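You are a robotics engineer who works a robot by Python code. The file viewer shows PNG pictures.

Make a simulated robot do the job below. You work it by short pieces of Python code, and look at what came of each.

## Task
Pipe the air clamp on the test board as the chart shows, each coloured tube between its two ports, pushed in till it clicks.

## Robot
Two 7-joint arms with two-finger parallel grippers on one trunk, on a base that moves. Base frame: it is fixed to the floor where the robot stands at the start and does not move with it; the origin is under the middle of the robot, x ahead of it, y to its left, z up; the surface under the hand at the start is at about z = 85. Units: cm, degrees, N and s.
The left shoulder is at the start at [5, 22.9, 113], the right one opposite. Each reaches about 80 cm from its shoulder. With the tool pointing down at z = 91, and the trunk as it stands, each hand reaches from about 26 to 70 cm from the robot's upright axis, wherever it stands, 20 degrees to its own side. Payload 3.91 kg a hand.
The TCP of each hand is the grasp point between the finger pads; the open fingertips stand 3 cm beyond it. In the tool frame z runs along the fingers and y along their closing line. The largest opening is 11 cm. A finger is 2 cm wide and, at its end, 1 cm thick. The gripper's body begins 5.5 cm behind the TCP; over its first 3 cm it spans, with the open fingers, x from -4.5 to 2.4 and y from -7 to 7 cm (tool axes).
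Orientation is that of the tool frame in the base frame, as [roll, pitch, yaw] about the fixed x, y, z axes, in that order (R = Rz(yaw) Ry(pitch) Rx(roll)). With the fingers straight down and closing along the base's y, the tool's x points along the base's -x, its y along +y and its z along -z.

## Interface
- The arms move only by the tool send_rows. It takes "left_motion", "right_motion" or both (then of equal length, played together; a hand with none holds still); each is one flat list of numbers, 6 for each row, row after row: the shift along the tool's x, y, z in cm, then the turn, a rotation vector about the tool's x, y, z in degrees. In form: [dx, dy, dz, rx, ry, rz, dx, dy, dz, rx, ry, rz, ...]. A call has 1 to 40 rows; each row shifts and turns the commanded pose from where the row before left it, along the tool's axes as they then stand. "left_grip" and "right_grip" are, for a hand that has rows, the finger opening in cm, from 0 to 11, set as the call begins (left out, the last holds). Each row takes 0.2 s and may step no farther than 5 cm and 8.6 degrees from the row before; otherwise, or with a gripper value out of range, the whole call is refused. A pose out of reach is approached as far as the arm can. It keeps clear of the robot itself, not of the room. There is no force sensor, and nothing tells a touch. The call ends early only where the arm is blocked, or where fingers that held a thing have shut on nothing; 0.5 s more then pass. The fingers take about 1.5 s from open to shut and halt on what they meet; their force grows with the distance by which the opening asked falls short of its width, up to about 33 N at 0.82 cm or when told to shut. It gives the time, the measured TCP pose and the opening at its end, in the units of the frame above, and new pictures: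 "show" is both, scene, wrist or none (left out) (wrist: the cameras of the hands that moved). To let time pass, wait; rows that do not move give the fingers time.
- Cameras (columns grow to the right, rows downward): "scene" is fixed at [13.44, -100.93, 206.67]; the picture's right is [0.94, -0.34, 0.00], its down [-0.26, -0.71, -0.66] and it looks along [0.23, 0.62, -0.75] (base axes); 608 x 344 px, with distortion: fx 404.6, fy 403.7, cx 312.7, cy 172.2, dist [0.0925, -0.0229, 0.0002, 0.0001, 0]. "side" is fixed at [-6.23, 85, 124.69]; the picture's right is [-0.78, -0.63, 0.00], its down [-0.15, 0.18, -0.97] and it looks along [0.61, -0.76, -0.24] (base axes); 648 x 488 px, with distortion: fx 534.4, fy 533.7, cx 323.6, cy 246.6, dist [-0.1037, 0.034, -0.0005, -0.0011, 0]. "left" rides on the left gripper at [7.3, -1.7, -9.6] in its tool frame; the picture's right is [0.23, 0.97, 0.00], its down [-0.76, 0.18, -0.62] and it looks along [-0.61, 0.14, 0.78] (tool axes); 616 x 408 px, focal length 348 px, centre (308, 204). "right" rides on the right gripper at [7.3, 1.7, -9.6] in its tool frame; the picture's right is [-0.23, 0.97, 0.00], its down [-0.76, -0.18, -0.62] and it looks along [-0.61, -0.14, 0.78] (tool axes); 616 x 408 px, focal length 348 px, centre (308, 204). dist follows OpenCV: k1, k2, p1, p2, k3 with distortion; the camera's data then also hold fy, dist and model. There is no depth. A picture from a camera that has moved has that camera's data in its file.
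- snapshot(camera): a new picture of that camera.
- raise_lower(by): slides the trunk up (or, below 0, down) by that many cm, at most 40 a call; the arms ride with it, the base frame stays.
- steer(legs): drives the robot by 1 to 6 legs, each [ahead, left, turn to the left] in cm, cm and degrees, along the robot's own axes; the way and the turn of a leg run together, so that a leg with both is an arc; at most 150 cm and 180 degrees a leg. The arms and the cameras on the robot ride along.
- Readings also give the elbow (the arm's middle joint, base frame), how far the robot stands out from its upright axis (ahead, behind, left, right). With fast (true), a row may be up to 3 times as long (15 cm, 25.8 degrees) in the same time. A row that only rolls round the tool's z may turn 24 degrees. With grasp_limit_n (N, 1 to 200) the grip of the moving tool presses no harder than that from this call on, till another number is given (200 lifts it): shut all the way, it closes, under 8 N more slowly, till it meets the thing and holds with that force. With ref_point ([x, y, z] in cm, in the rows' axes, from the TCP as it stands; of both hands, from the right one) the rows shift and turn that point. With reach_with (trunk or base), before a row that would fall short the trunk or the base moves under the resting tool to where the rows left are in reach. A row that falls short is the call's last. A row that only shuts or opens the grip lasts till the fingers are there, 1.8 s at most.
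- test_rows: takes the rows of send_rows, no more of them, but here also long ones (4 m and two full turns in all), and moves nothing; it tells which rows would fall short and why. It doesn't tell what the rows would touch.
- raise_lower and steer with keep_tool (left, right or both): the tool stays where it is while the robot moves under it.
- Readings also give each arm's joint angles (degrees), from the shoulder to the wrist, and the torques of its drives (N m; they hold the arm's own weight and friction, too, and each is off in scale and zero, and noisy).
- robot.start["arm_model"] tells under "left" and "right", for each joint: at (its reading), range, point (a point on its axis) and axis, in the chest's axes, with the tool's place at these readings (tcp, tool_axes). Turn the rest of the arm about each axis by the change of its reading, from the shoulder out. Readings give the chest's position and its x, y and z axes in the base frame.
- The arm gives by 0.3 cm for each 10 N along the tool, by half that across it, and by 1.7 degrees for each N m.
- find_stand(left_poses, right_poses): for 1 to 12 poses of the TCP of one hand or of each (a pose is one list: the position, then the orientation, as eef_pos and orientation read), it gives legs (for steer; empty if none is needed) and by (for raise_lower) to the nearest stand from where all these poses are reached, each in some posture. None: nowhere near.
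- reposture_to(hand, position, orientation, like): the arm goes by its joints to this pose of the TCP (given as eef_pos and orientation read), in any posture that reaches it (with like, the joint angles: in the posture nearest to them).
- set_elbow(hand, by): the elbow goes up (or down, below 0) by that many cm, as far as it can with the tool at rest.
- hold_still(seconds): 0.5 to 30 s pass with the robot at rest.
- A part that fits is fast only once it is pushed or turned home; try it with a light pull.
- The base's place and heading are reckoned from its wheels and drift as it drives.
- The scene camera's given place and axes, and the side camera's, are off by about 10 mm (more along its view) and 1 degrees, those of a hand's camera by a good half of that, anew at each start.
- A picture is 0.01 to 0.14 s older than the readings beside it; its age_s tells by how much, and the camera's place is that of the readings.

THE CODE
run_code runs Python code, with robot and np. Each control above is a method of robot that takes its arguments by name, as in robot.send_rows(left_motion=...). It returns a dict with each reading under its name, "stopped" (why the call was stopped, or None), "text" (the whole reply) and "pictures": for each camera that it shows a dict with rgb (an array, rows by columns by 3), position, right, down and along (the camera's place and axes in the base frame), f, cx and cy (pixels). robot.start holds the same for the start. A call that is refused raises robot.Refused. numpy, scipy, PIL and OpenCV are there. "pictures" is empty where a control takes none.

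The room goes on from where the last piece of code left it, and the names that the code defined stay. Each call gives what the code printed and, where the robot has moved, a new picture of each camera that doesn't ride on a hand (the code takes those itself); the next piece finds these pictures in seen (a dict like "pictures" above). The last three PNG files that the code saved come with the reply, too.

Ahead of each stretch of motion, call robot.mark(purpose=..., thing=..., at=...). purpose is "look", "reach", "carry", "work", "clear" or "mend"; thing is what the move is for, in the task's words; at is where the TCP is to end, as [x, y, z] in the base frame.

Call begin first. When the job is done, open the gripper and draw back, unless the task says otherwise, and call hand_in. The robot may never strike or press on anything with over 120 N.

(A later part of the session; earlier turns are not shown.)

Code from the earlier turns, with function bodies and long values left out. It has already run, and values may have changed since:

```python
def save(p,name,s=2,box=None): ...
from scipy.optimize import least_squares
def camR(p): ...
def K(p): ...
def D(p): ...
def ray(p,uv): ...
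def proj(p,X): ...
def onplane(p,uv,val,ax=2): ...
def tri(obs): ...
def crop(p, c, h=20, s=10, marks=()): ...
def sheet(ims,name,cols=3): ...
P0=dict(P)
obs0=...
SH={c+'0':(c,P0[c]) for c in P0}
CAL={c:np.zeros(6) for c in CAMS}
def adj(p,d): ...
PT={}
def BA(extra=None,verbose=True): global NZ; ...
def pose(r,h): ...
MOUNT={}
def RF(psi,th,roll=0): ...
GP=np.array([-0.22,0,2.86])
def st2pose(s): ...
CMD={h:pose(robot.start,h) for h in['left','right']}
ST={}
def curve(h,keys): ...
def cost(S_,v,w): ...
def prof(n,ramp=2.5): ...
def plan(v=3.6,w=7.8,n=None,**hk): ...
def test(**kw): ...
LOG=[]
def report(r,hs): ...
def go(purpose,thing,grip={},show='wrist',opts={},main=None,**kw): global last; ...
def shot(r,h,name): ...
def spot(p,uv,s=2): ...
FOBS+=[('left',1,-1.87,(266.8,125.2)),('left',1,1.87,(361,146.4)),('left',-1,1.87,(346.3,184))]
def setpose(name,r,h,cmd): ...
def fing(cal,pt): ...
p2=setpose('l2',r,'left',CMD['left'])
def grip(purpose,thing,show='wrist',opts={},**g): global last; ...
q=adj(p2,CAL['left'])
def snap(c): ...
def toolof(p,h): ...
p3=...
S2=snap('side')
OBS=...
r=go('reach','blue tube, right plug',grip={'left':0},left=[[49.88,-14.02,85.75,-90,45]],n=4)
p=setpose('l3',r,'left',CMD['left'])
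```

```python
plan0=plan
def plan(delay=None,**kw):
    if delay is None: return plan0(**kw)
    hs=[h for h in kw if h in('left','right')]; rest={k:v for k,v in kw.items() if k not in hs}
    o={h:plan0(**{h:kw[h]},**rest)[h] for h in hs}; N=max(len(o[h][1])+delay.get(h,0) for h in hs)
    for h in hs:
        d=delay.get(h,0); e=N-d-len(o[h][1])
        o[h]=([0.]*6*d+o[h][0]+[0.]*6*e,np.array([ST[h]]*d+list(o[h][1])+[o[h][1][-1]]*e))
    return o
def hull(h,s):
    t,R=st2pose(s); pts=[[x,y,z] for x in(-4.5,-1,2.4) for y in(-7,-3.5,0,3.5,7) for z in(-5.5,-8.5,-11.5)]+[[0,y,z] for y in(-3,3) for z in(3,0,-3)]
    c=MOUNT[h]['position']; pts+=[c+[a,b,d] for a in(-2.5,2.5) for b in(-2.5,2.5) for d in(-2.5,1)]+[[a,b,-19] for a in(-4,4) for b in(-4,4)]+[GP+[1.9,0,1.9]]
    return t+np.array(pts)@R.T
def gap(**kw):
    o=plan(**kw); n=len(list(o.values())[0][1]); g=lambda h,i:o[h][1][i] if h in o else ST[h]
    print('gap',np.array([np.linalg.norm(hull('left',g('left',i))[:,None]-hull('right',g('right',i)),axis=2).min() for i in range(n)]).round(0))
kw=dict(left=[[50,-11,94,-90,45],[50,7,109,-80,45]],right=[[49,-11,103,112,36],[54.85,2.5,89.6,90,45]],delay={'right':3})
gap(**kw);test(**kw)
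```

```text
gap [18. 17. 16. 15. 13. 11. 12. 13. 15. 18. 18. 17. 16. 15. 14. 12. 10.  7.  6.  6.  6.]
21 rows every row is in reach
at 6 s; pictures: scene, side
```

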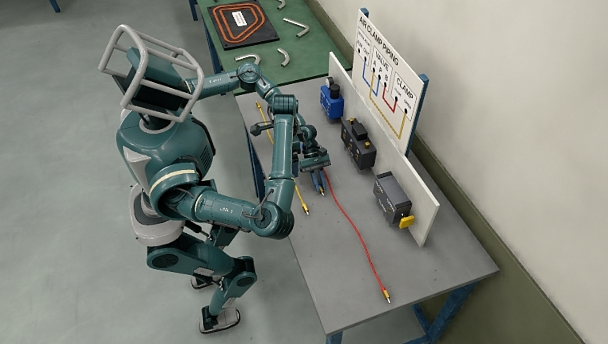

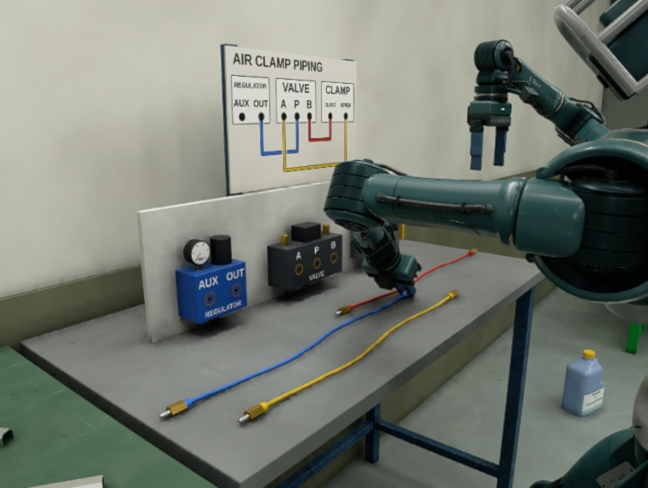

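```python
kw['left']=[[50,-11,94,-90,45],[49.5,8.5,110,-80,45]]
r=go('reach','red tube, left plug (blue plug lifted out of its way)',grip={'right':3.8},main='right',**kw)
pl=setpose('l4',r,'left',CMD['left']); pr=setpose('r1',r,'right',CMD['right'])
save(pl,'a.png',1.5);save(pr,'b.png',1.5)
sheet([crop(pl,(310,160),60,7),crop(pr,(320,170),60,7,marks=[proj(adj(pr,CAL['right']),PT['rL'])])],'c.png',2)
```

```text
left grip pt [ 49.77   8.52 109.94] err [ 0.26  0.03 -0.07] rot [-0.22  0.1   0.16] w 1.55 
  q [125.8, 44.9, -116.6, 96.2, -34.7, 52.3, -46.1] tq [12.31, -1.46, 6.22, -2.79, 0.32, -0.5, -0.06] elbow [24.62, 43.6, 125.88]
right grip pt [54.84  2.33 89.67] err [-0.01 -0.16  0.07] rot [-0.1   0.14 -0.16] w 3.79 
  q [89.3, 23.9, -103.6, 73.2, -47.2, 46.8, -60.7] tq [15.57, 0.41, 6.4, -0.57, 0.43, -0.47, 0.05] elbow [34.1, -33.61, 112.24]
t 11.0 stopped None chest [0.01, -0.05, 112.93]
pic-cmd [0.11 0.01 0.01] [-0.3  -0.04  0.23] read-cmd [ 0.26  0.03 -0.07] [-0.22  0.1   0.16]
pic-cmd [-0.12 -0.04 -0.14] [-0.09  0.08 -0.13] read-cmd [-0.01 -0.16  0.07] [-0.1   0.14 -0.16]
at 11 s; pictures: scene, side, a.png, b.png, c.png
```

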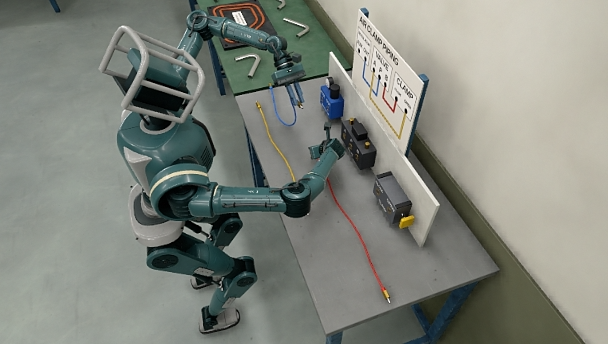

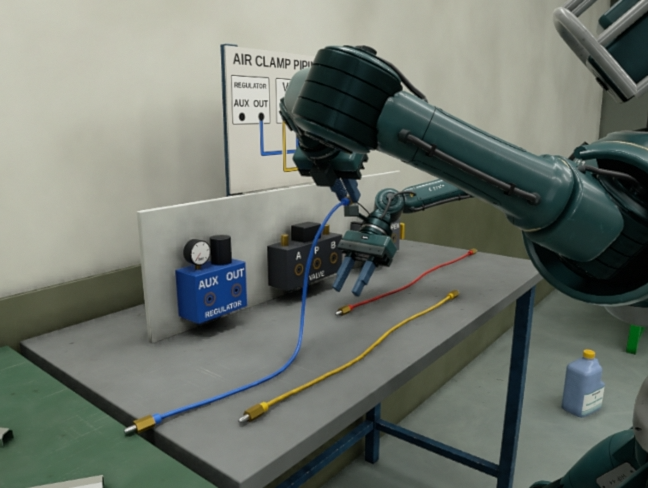

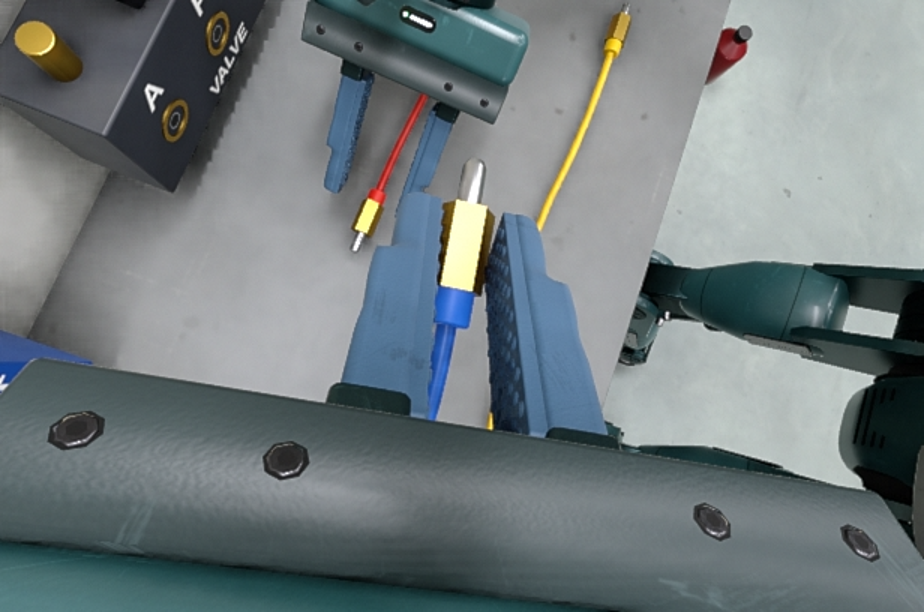

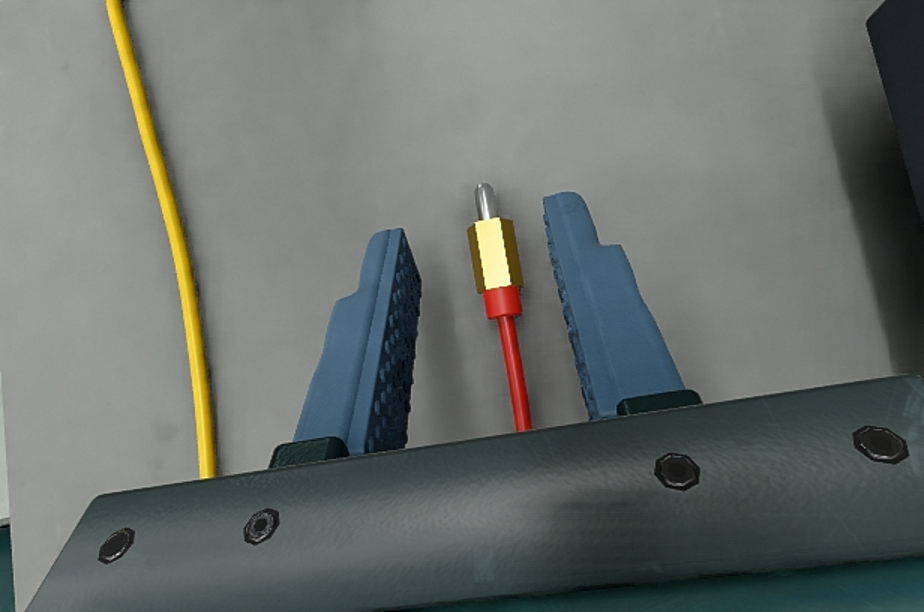

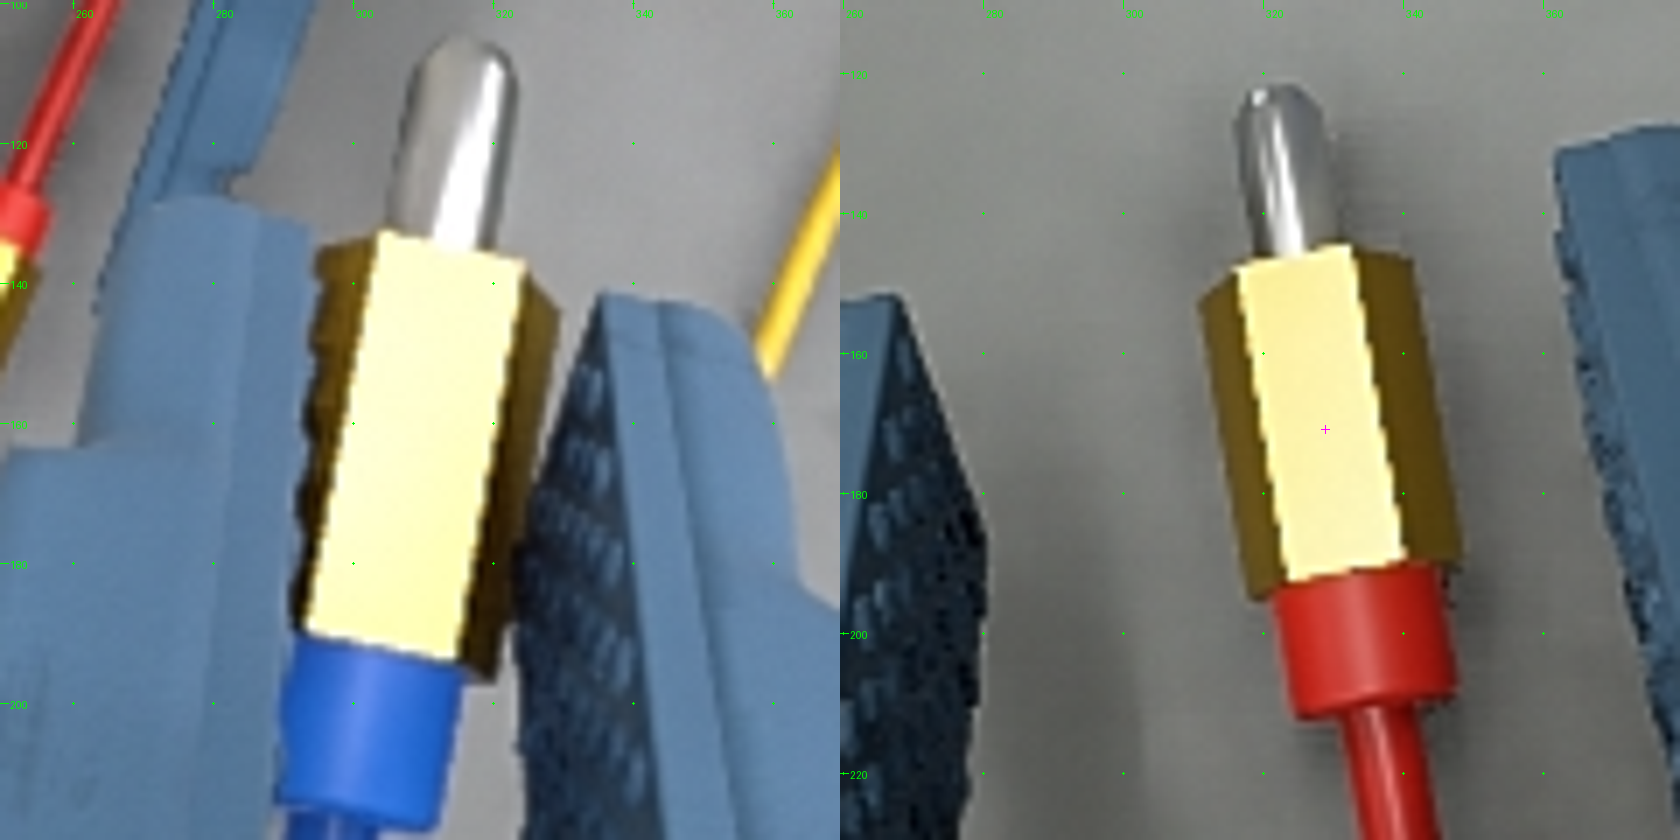

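```python
from scipy.ndimage import map_coordinates
def ringfit(p,q,X,show=False,rmid=1.1,excl=None):
    # q: calibrated camera, X: guess of port centre; returns pixel of centre, point on plane x=X[0], radii
    a=p['rgb'].astype(float); g=a[...,0]-a[...,2]*.5; X=np.array(X,float)
    for it in range(3):
        pts=[];rr=np.linspace(rmid-.5,rmid+.5,81)
        for an in np.radians(np.arange(0,360,6)):
            W=X+np.outer(rr,[0,np.cos(an),np.sin(an)]); uv=proj(q,W)
            if excl and any(excl(u) for u in uv[::10]): continue
            if uv.min()<0 or uv[:,0].max()>a.shape[1]-1: continue
            v=map_coordinates(g,uv[:,::-1].T,order=1); b=max(v[:12].min(),v[-12:].min())
            if v.max()-b<15: continue
            w=np.maximum(v-(b+v.max())/2,0)>0; pts.append(W[w].mean(0)[1:])
        pts=np.array(pts); s=least_squares(lambda x:np.linalg.norm(pts-x[:2],axis=1)-x[2],[X[1],X[2],rmid],loss='cauchy',f_scale=.03); X[1:]=s.x[:2]
    return proj(q,X),X,round(s.x[2],3),len(pts),round(np.median(np.abs(s.fun)),3)
q=adj(pl,CAL['left'])
for n in['A','P']:
    f=ringfit(pl,q,PT[n]); print(n,f,PT[n]); OBS.append(('l4',n,f[0],.35))
for s,ns in(('left0',['AUX','OUT','A']),('right0',['B','CLOSE','OPEN'])):
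    for n in ns: print(n,ringfit(SH[s][1],adj(SH[s][1],CAL[SH[s][0]]),PT[n]),obs0[n][SH[s][0]])
sheet([crop(pl,(117,80),24,9,marks=[OBS[-2][2]]),crop(pl,(145,24),24,9,marks=[OBS[-1][2]]),crop(pl,(245,146),24,9,marks=[proj(q,PT['rL'])]),crop(pl,(412,20),24,9,marks=[proj(q,PT['yR'])])],'a.png',4)
```

```text
A (array([116.78,  80.  ]), array([66.66,  3.11, 92.06]), np.float64(1.088), 60, np.float64(0.025)) [66.66  3.36 92.27]
P (array([145.11,  22.08]), array([66.63, -2.94, 92.06]), np.float64(1.091), 60, np.float64(0.017)) [66.63 -2.65 92.27]
AUX (array([376.4 , 177.23]), array([66.71, 27.61, 92.27]), np.float64(1.036), 60, np.float64(0.022)) (376.1, 177.3)
OUT (array([338.02, 168.95]), array([66.71, 21.21, 92.23]), np.float64(1.052), 59, np.float64(0.019)) (337.7, 169.1)
A (array([223.69, 144.3 ]), array([66.66,  3.34, 92.19]), np.float64(1.077), 60, np.float64(0.016)) (223.5, 144.5)
B (array([447.68, 242.7 ]), array([66.6 , -8.57, 92.22]), np.float64(1.083), 60, np.float64(0.012)) (447.6, 242.8)
CLOSE (array([322.55, 263.01]), array([ 66.57, -26.36,  92.19]), np.float64(1.067), 60, np.float64(0.012)) (322.7, 263.3)
OPEN (array([267.97, 271.9 ]), array([ 66.56, -34.74,  92.18]), np.float64(1.066), 60, np.float64(0.021)) (267.9, 272.1)
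at 11 s; pictures: a.png
```

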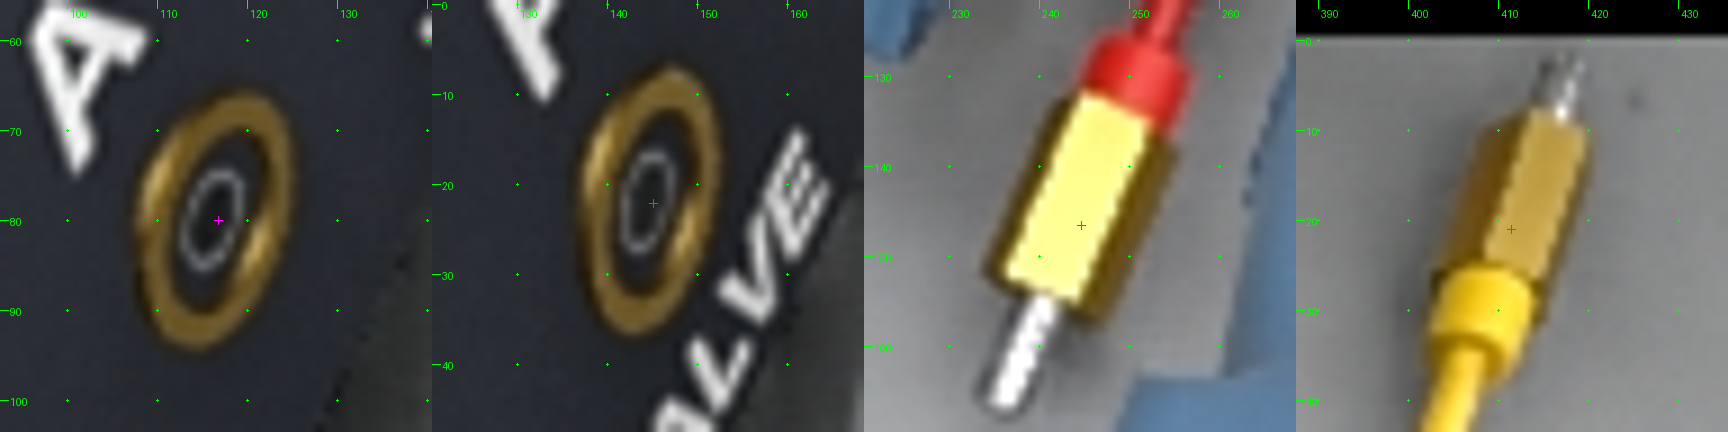

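```python
OBS[-2:]=[('l4','A',(116.0,80.0),.3),('l4','P',(144.3,22.0),.3)]
OBS+=[('l4','rL',(244.4,145.4),.5),('l4','yR',(411,20),.7),('r1','rL',(329.6,171),.5)]
FOBS+=[('right',1,-1.9,(267.5,151.3)),('right',-1,-1.9,(280.7,187.5)),('right',1,1.9,(361.5,130.5))]
import inspect
BA.__code__=BA.__code__.replace(co_consts=tuple(0.1 if c==0.06 and isinstance(c,float) else c for c in BA.__code__.co_consts))
BA(fing); print(NZ)
X=onplane(adj(pr,CAL['right']),(329.6,171),PT['rL'][2]); print(X, X-pr['tool'][0]+CMD['right'][0])
```

```text
cost 25.658537630177666 128
scene [ 0.11 -0.03  1.68 -0.79  0.52  0.05] [0.62 0.63 0.69 0.23 0.23 0.28]
side [-0.47  0.71  0.57 -0.1   0.3   0.35] [0.36 0.39 0.37 0.2  0.18 0.24]
left [-0.11 -0.04  0.07 -0.06  0.16 -0.51] [0.04 0.04 0.05 0.13 0.13 0.13]
right [-0.38 -0.27 -0.15 -0.39 -0.3   0.38] [0.05 0.05 0.05 0.19 0.18 0.14]
A [66.61  3.31 92.33] [0.08 0.06 0.14]
AUX [66.67 27.51 92.33] [0.13 0.1  0.13]
B [66.57 -8.66 92.34] [0.1  0.08 0.13]
CLOSE [ 66.53 -26.39  92.36] [0.11 0.1  0.13]
OPEN [ 66.52 -34.77  92.33] [0.14 0.13 0.14]
OUT [66.67 21.12 92.33] [0.12 0.09 0.13]
P [66.58 -2.69 92.33] [0.08 0.07 0.12]
bL [49.94 47.71 85.89] [0.17 0.16 0.13]
bL_tip [49.99 50.23 85.86] [0.17 0.16 0.13]
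bR [ 49.94 -14.    85.81] [0.05 0.05 0.1 ]
rL [54.92  2.89 85.87] [0.05 0.05 0.12]
rL_tip [54.96  5.47 85.8 ] [0.1  0.09 0.13]
rR [ 53.87 -58.75  85.84] [0.18 0.24 0.13]
t0 [ 45.11 -18.35  85.1 ] [0.06 0.06 0.11]
t1 [ 37.13 -14.42  85.1 ] [0.07 0.06 0.1 ]
t2 [ 37.96 -25.93  85.11] [0.08 0.09 0.11]
t3 [ 47.96 -23.96  85.1 ] [0.06 0.08 0.11]
yL [41.03 41.69 85.86] [0.15 0.15 0.12]
yL_tip [41.12 44.27 85.82] [0.15 0.15 0.12]
yR [ 41.77 -20.    85.8 ] [0.07 0.08 0.11]
{'left0': array([-0.  , -0.02,  0.02,  0.03,  0.02, -0.03]), 'right0': array([-0.01,  0.01, -0.  , -0.02, -0.02,  0.02]), 'l1': array([-0.04, -0.  , -0.02,  0.01, -0.03, -0.01]), 'l2': array([ 0.09, -0.03, -0.01,  0.02,  0.06,  0.01]), 'l4': array([-0.01,  0.03, -0.02, -0.05, -0.01, -0.01]), 'r1': array([ 0.01,  0.  , -0.  , -0.  ,  0.01,  0.  ])}
[54.9   2.89 85.87] [54.97  3.   85.9 ]
at 11 s; pictures: none, as the robot has not moved
```

```python
r=go('reach','red tube, left plug',right=[[54.93,2.93,85.8,90,45]],v=2)
pr=setpose('r2',r,'right',CMD['right'])
sheet([crop(pr,(315,165),60,7,marks=[proj(adj(MOUNT['right'],CAL['right']),GP)]),crop(snap('side'),(345,302),21,20)],'a.png',2)
```

```text
right grip pt [54.99  2.72 85.85] err [ 0.06 -0.21  0.04] rot [ 0.1   0.07 -0.13] w 3.79 
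  q [84.7, 22.0, -103.4, 69.8, -48.0, 45.2, -63.9] tq [15.58, -0.33, 6.38, -0.19, 0.4, -0.45, 0.07] elbow [34.22, -32.92, 109.63]
t 11.7 stopped None chest [0.0, -0.06, 112.93]
pic-cmd [-0.07  0.02 -0.22] [-0.    0.07 -0.07] read-cmd [ 0.06 -0.21  0.04] [ 0.1   0.07 -0.13]
at 12 s; pictures: scene, side, a.png
```

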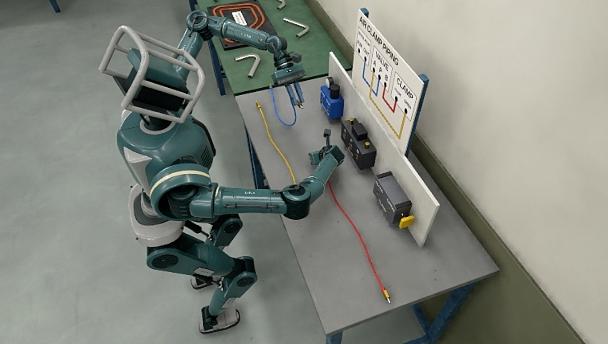

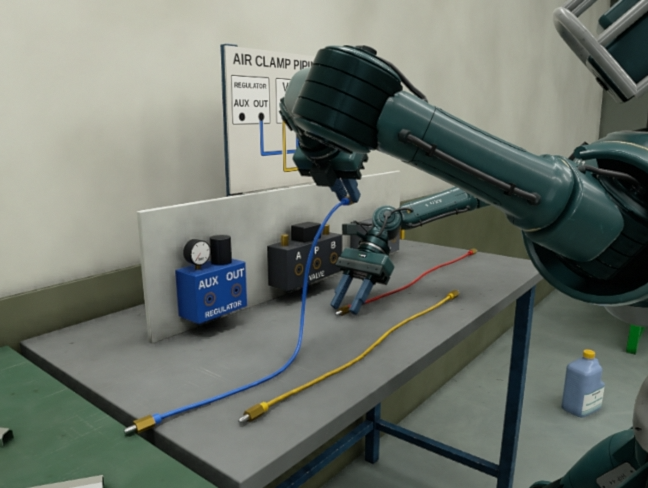

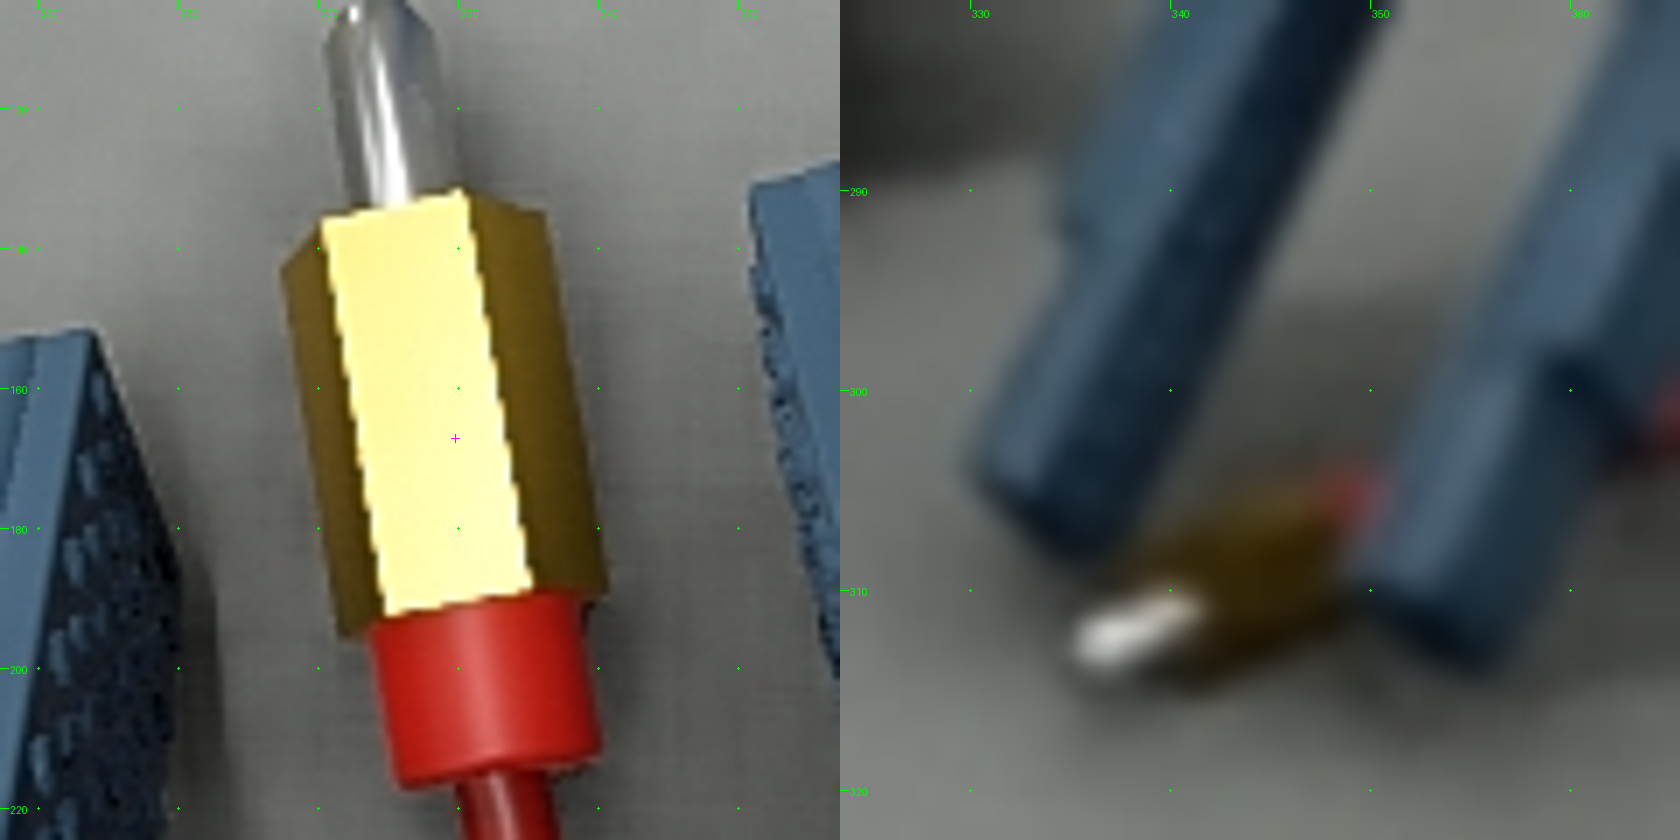

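```python
r=grip('reach','red tube, left plug',right=0); pg=r['pictures']['right']
kw=dict(right=[[55.2,2.6,90,80,45],[57.5,-0.5,93.3,33,45],[61.0,-7.3,92.6,3,45],[62.6,-8.66,92.33,0,45]])
gap(**kw);test(**kw)
if 1.25<r['right_gripper_width']<1.7:
    r=go('carry','red tube to valve port B',**kw)
    pr=setpose('r3',r,'right',CMD['right']); save(pr,'a.png',2)
    sheet([crop(pg,(315,140),70,6),crop(pr,(315,125),70,6,marks=[proj(adj(pr,CAL['right']),PT['B'])])],'b.png',2)
    S3=snap('side'); L3=snap('left')
    sheet([crop(S3,(340,255),21,20),crop(L3,(200,40),70,6)],'c.png',2)
```

```text
right grip pt [54.99  2.72 85.86] err [ 0.05 -0.21  0.05] rot [ 0.1 -0.  -0.2] w 1.54 
  q [84.7, 22.0, -103.4, 69.8, -48.0, 45.2, -63.8] tq [15.0, -0.24, 6.13, -0.04, 0.45, -0.31, -0.02] elbow [34.15, -32.92, 109.93]
t 12.5 stopped None chest [0.0, -0.06, 112.93]
gap [10.  9.  7.  7.  7.  7.  8.  8.  8.  7.  7.  7.  8. 10. 10.]
15 rows every row is in reach
right grip pt [62.46 -8.82 92.39] err [-0.14 -0.17  0.05] rot [ 0.21 -0.1   0.21] w 1.54 
  q [96.0, 25.9, -106.8, 93.3, -131.9, 62.7, 83.4] tq [14.75, 0.51, 6.35, -0.7, -0.74, -0.04, 0.0] elbow [33.42, -34.45, 115.25]
t 16.5 stopped None chest [0.01, -0.06, 112.92]
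pic-cmd [-0.1  -0.02 -0.06] [ 0.13 -0.22  0.17] read-cmd [-0.14 -0.17  0.05] [ 0.21 -0.1   0.21]
at 16 s; pictures: scene, side, a.png, b.png, c.png
```

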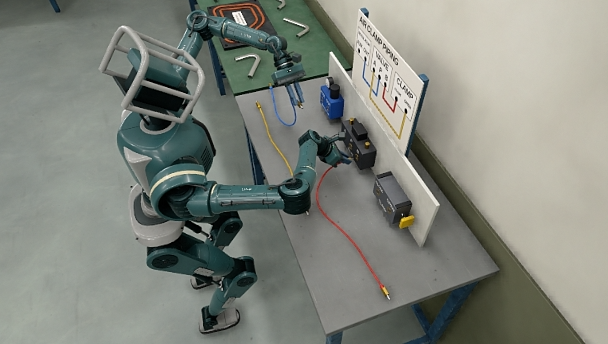

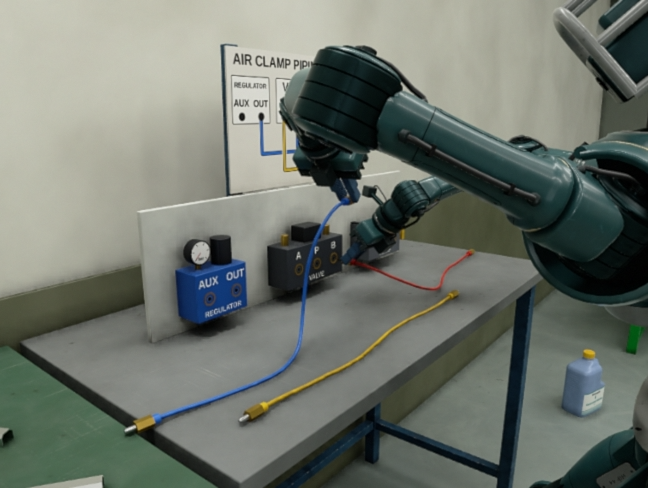

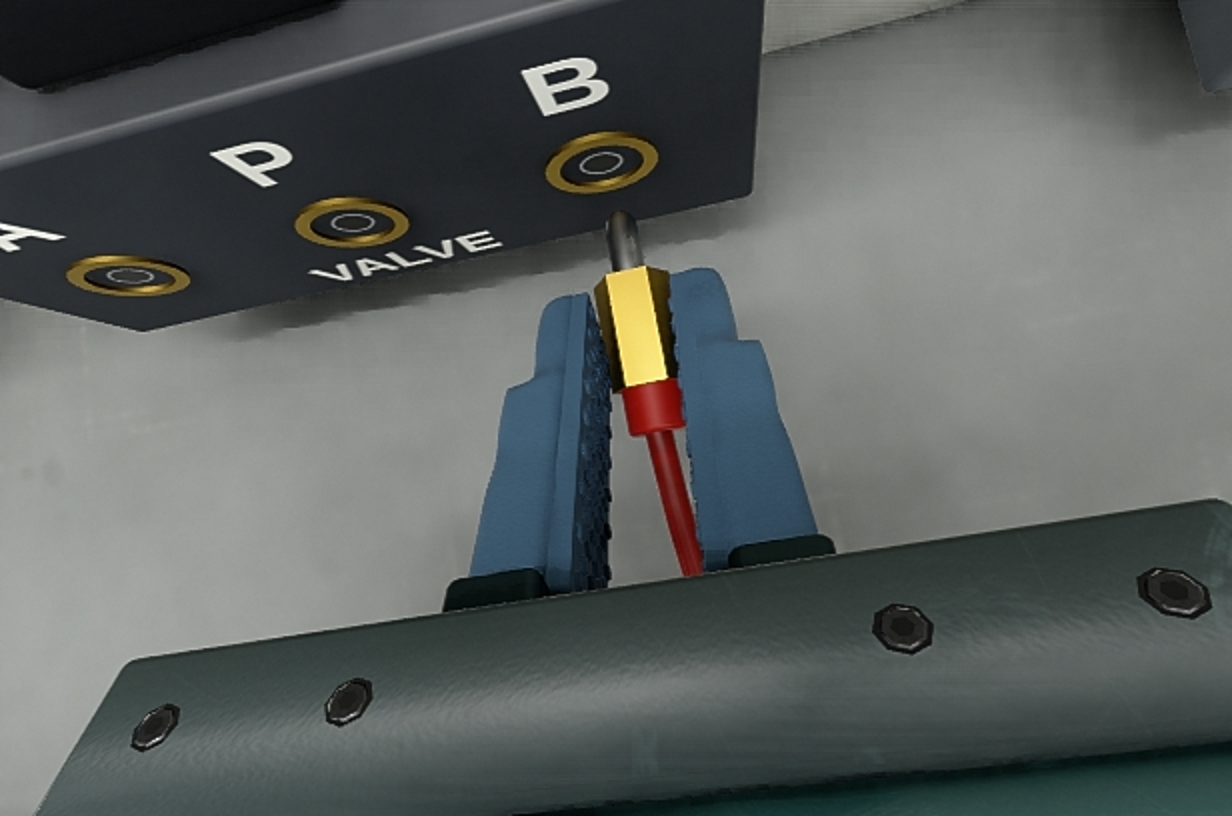

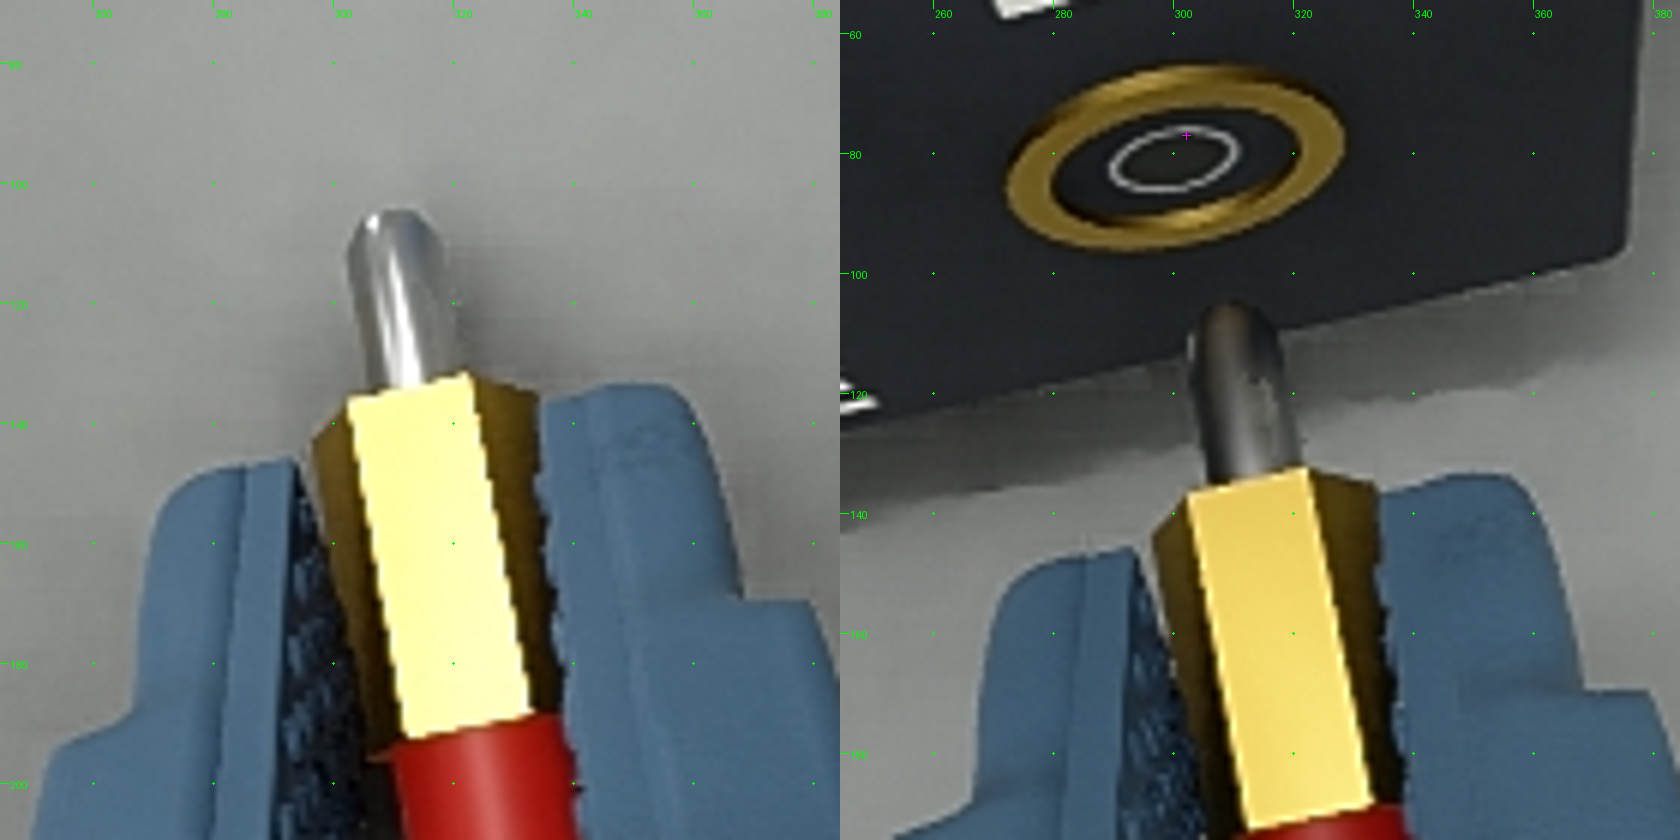

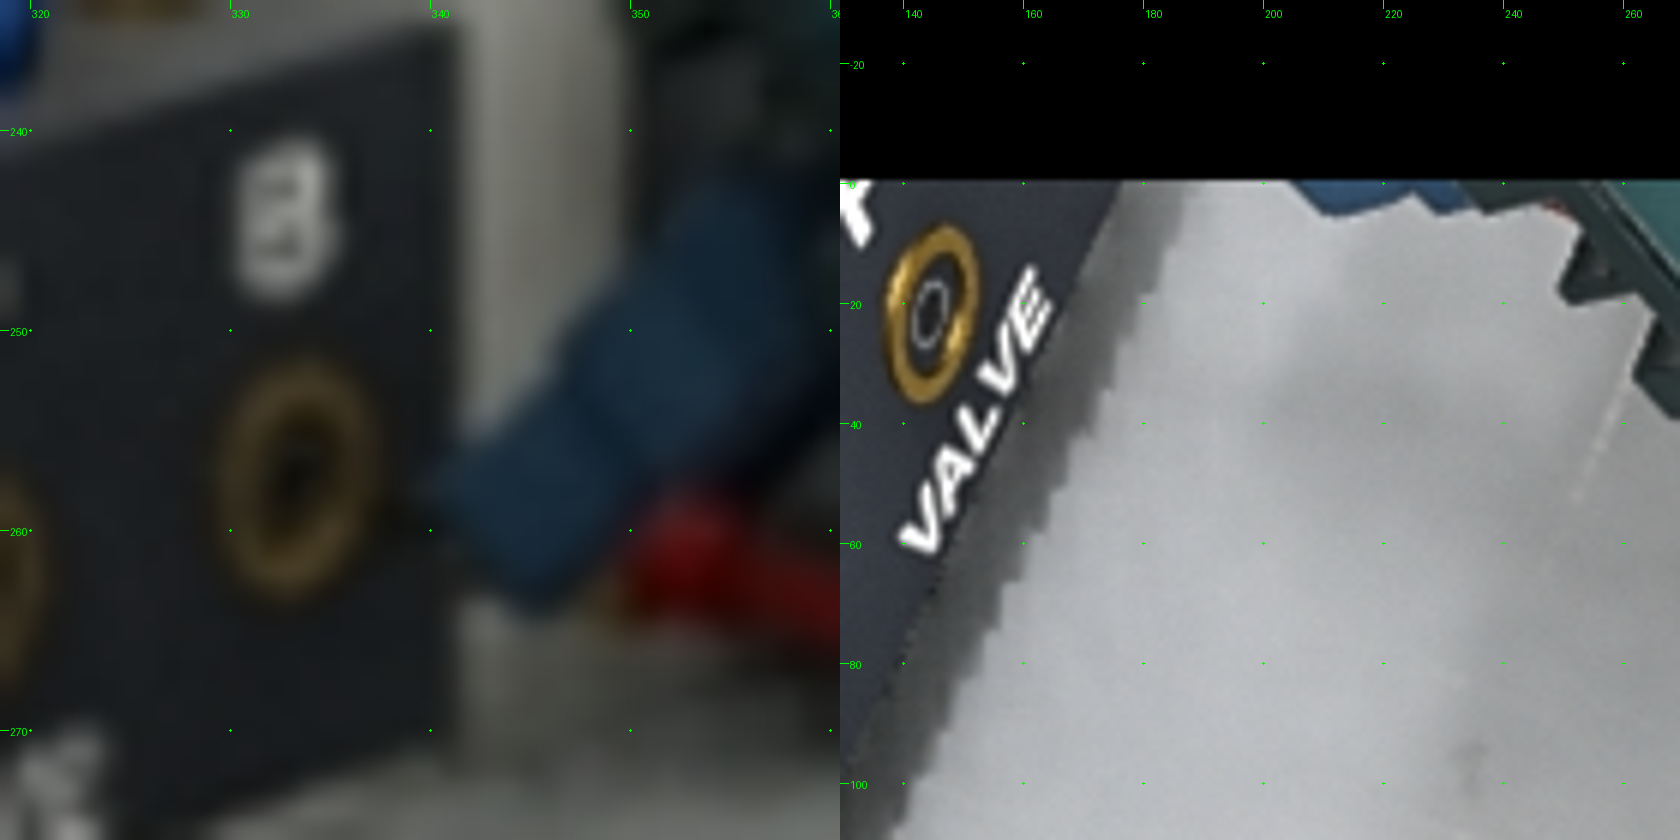

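```python
def holefit(p,q,X,excl=None):
    f=ringfit(p,q,np.array(X)-[.1,0,0],excl=excl); X=f[1]+[.1,0,0]
    g=p['rgb'].astype(float)[...,0]
    for it in range(3):
        pts=[];rr=np.linspace(.25,.7,46)
        for an in np.radians(np.arange(0,360,6)):
            W=X+np.outer(rr,[0,np.cos(an),np.sin(an)]); uv=proj(q,W)
            if excl and any(excl(u) for u in uv[::9]): continue
            v=map_coordinates(g,uv[:,::-1].T,order=1); b=max(v[:12].min(),v[-12:].min())
            if v.max()-b<8: continue
            w=np.maximum(v-(b+v.max())/2,0); pts.append((w@W/w.sum())[1:])
        pts=np.array(pts); s=least_squares(lambda x:np.linalg.norm(pts-x[:2],axis=1)-x[2],[X[1],X[2],.46],loss='cauchy',f_scale=.02); X[1:]=s.x[:2]
    print('   ring',f[1:], 'hole',X,round(s.x[2],3),len(pts),round(np.median(np.abs(s.fun)),3))
    return proj(q,X)
q=adj(pr,CAL['right']); H={}
for n in['A','P','B']:
    H[n]=holefit(pr,q,PT[n]-[0,0,.3]); OBS.append(('r3',n,H[n],.2))
OBS+=[('r2','rL',(317.75,165.55),.5)]
BA(fing); print(NZ)
sheet([crop(pr,H[n],32,8,marks=[H[n]]) for n in H],'a.png',3)
sheet([crop(pr,(318,160),60,10)],'b.png',1)
```

```text
ring (array([66.51,  3.61, 92.05]), np.float64(1.099), 60, np.float64(0.023)) hole [66.61  3.65 91.98] 0.445 60 0.006
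   ring (array([66.48, -2.46, 92.06]), np.float64(1.101), 60, np.float64(0.018)) hole [66.58 -2.44 91.99] 0.451 60 0.006
   ring (array([66.47, -8.51, 92.08]), np.float64(1.098), 60, np.float64(0.023)) hole [66.57 -8.5  92.  ] 0.448 60 0.007
cost 27.914327056754207 136
scene [ 0.11 -0.03  1.76 -0.79  0.51  0.02] [0.62 0.63 0.67 0.23 0.23 0.27]
side [-0.42  0.73  0.6  -0.11  0.28  0.33] [0.34 0.38 0.36 0.19 0.17 0.23]
left [-0.12 -0.04  0.09 -0.05  0.21 -0.52] [0.04 0.04 0.05 0.14 0.13 0.13]
right [-0.38 -0.26 -0.16 -0.34 -0.29  0.37] [0.05 0.05 0.05 0.18 0.15 0.13]
A [66.56  3.33 92.3 ] [0.06 0.05 0.08]
AUX [66.61 27.52 92.31] [0.11 0.09 0.11]
B [66.51 -8.6  92.33] [0.06 0.05 0.1 ]
CLOSE [ 66.5  -26.34  92.35] [0.1  0.08 0.11]
OPEN [ 66.49 -34.72  92.32] [0.13 0.1  0.11]
OUT [66.61 21.13 92.31] [0.1  0.08 0.11]
P [66.53 -2.65 92.33] [0.06 0.05 0.09]
bL [49.87 47.71 85.88] [0.16 0.15 0.11]
bL_tip [49.92 50.23 85.85] [0.17 0.16 0.11]
bR [ 49.92 -13.98  85.8 ] [0.05 0.04 0.09]
rL [54.88  2.9  85.85] [0.04 0.04 0.1 ]
rL_tip [54.91  5.5  85.8 ] [0.09 0.09 0.11]
rR [ 53.86 -58.7   85.84] [0.18 0.21 0.11]
t0 [ 45.09 -18.33  85.09] [0.05 0.05 0.1 ]
t1 [ 37.1  -14.41  85.09] [0.06 0.06 0.09]
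t2 [ 37.94 -25.91  85.11] [0.07 0.08 0.09]
t3 [ 47.93 -23.94  85.1 ] [0.06 0.07 0.1 ]
yL [40.96 41.69 85.85] [0.14 0.15 0.11]
yL_tip [41.06 44.27 85.82] [0.14 0.15 0.11]
yR [ 41.75 -19.98  85.8 ] [0.06 0.07 0.1 ]
{'left0': array([-0.  , -0.03,  0.02,  0.07,  0.02, -0.03]), 'right0': array([-0.01,  0.01, -0.  , -0.03, -0.  , -0.01]), 'l1': array([-0.03,  0.01, -0.02, -0.01, -0.03, -0.01]), 'l2': array([ 0.1 , -0.02, -0.01,  0.01,  0.07,  0.01]), 'l4': array([-0.01,  0.05, -0.  , -0.07,  0.  , -0.02]), 'r1': array([-0.01,  0.  ,  0.  , -0.  , -0.01, -0.  ]), 'r2': array([ 0.01, -0.01, -0.  ,  0.01,  0.  ,  0.  ]), 'r3': array([ 0.03, -0.08, -0.03,  0.06,  0.01,  0.03])}
at 16 s; pictures: a.png, b.png
```

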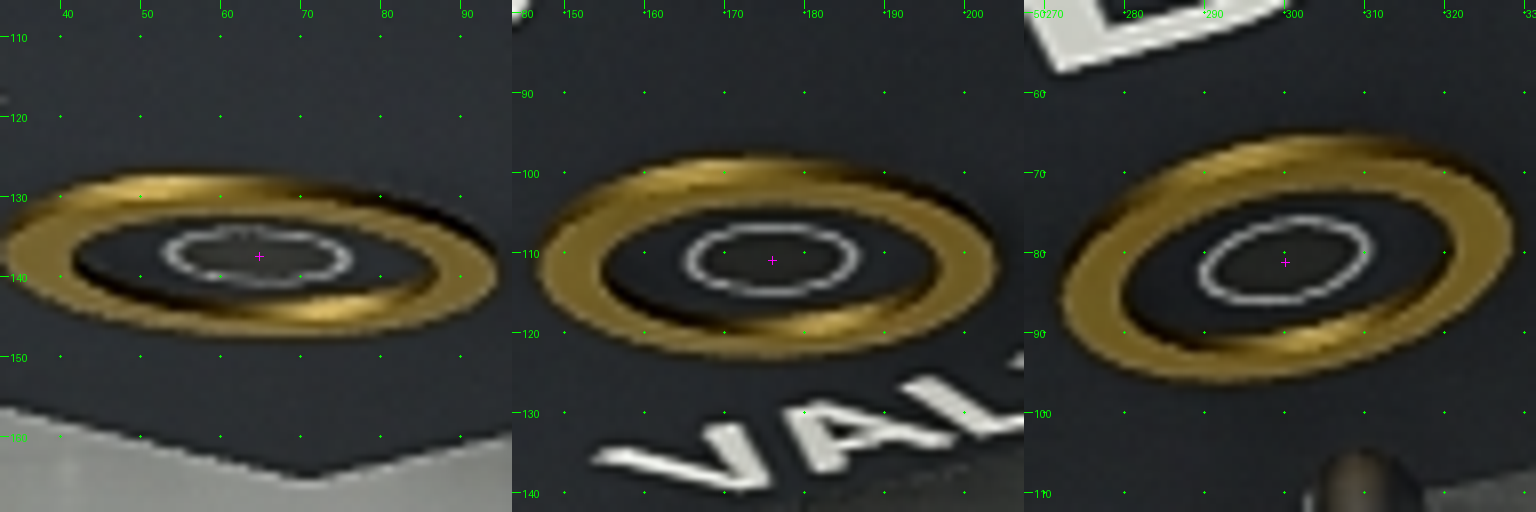

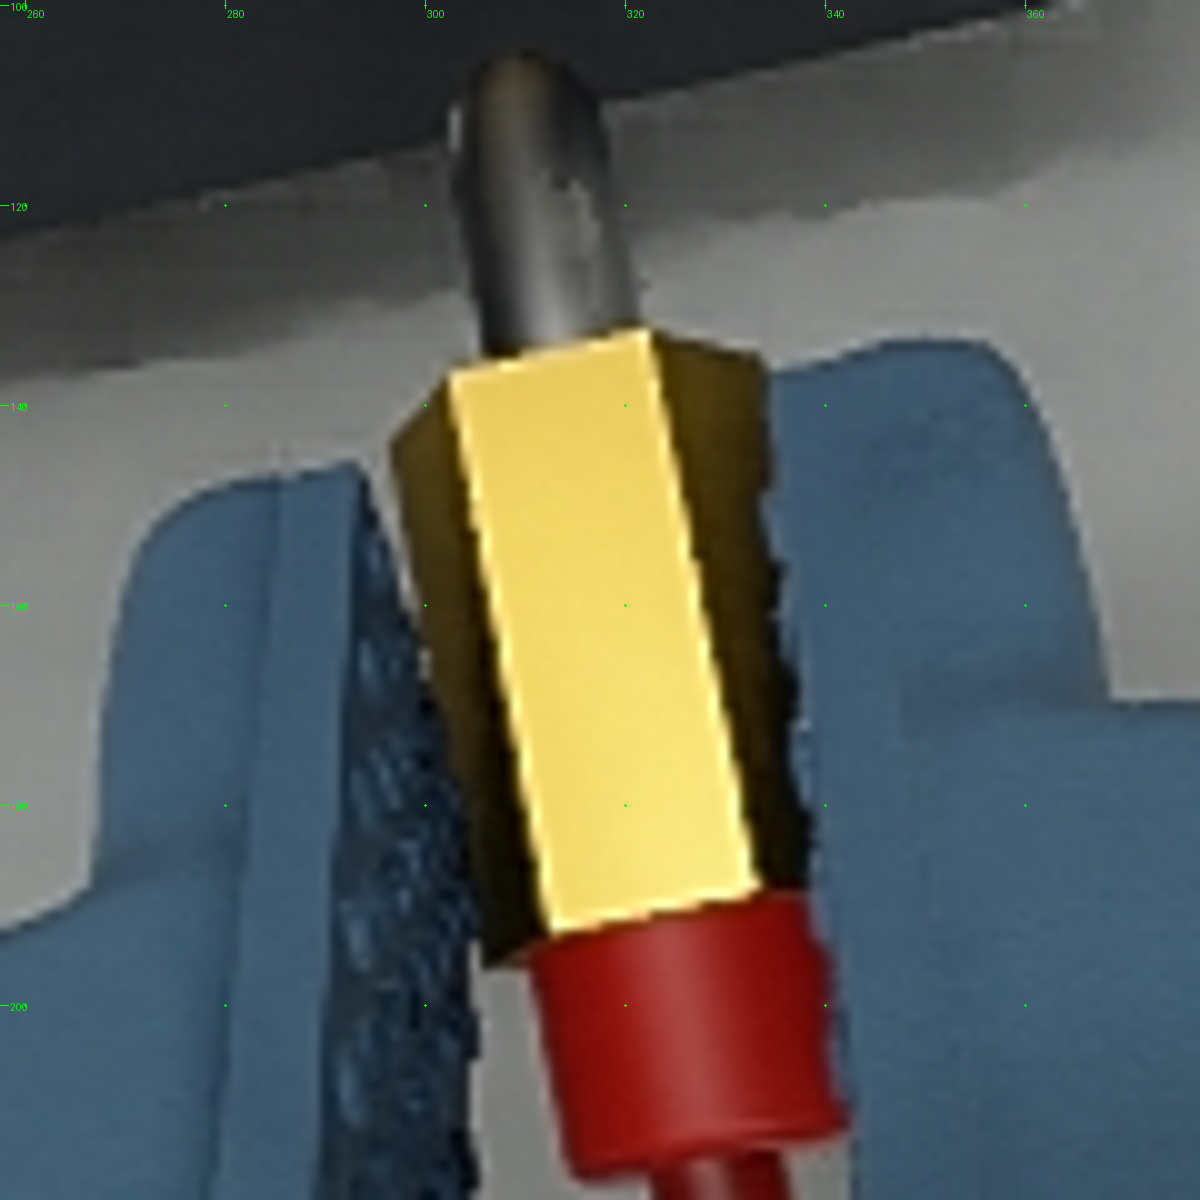

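```python
def rel(p,h,H,tipuv,dz,port,pair=None):
    # works in the frame of this picture; dz: plug axis above nominal grip point
    q=adj(p,CAL[h]); t,R=p['tool']; g=t+R@GP; tip=onplane(q,tipuv,g[2]+dz); print('grip',g,'tip',tip)
    if pair:
        a,b,d=pair; A_,B_=onplane(q,H[a],92.3),onplane(q,H[b],92.3); k=d/np.linalg.norm(A_-B_); z=q['position'][2]+k*(92.3-q['position'][2]); print('z by spacing',z,'face yaw',np.degrees(np.arctan((A_-B_)[0]/(A_-B_)[1])))
    else: z=92.25
    X=onplane(q,H[port],z); print('port',X,'port-tip',X-tip); return X-tip
rel(pr,'right',H,(309.4,104.7),.15,'B',('A','B',12.0))
Sc=adj(P0['side'],CAL['side']); e=np.array(obs0['B']['side'])-proj(Sc,PT['B']); print(e)
for dz in(0,.25,.5): print(dz,proj(Sc,PT['B']+[-5.65,-.15,dz])+e, 'finger low',proj(Sc,PT['B']+[-4.5,1.2,dz-.8])+e,'front',proj(Sc,PT['B']+[-3.1,1.2,dz+.61])+e)
Sa=dict(S3); Sa['rgb']=np.clip(np.mean([snap('side')['rgb'] for i in range(4)],0)*2,0,255).astype(np.uint8)
sheet([crop(Sa,(343,259),18,30,marks=[proj(Sc,PT['B']+[-x,-.15*(x>0),0])+e for x in(0,1.3,2.8,5.15,5.65,6.15,8)])],'a.png',1)
```

```text
grip [62.49 -8.74 92.33] tip [65.22 -8.78 92.48]
z by spacing 92.1723555128514 face yaw 0.10115811492310361
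port [66.49 -8.53 92.17] port-tip [ 1.28  0.26 -0.31]
[ 0.04 -0.06]
0 [353.7  261.15] finger low [345.93 265.05] front [340.91 257.94]
0.25 [353.71 260.07] finger low [345.93 263.97] front [340.91 256.86]
0.5 [353.73 258.99] finger low [345.94 262.89] front [340.92 255.78]
at 16 s; pictures: a.png
```

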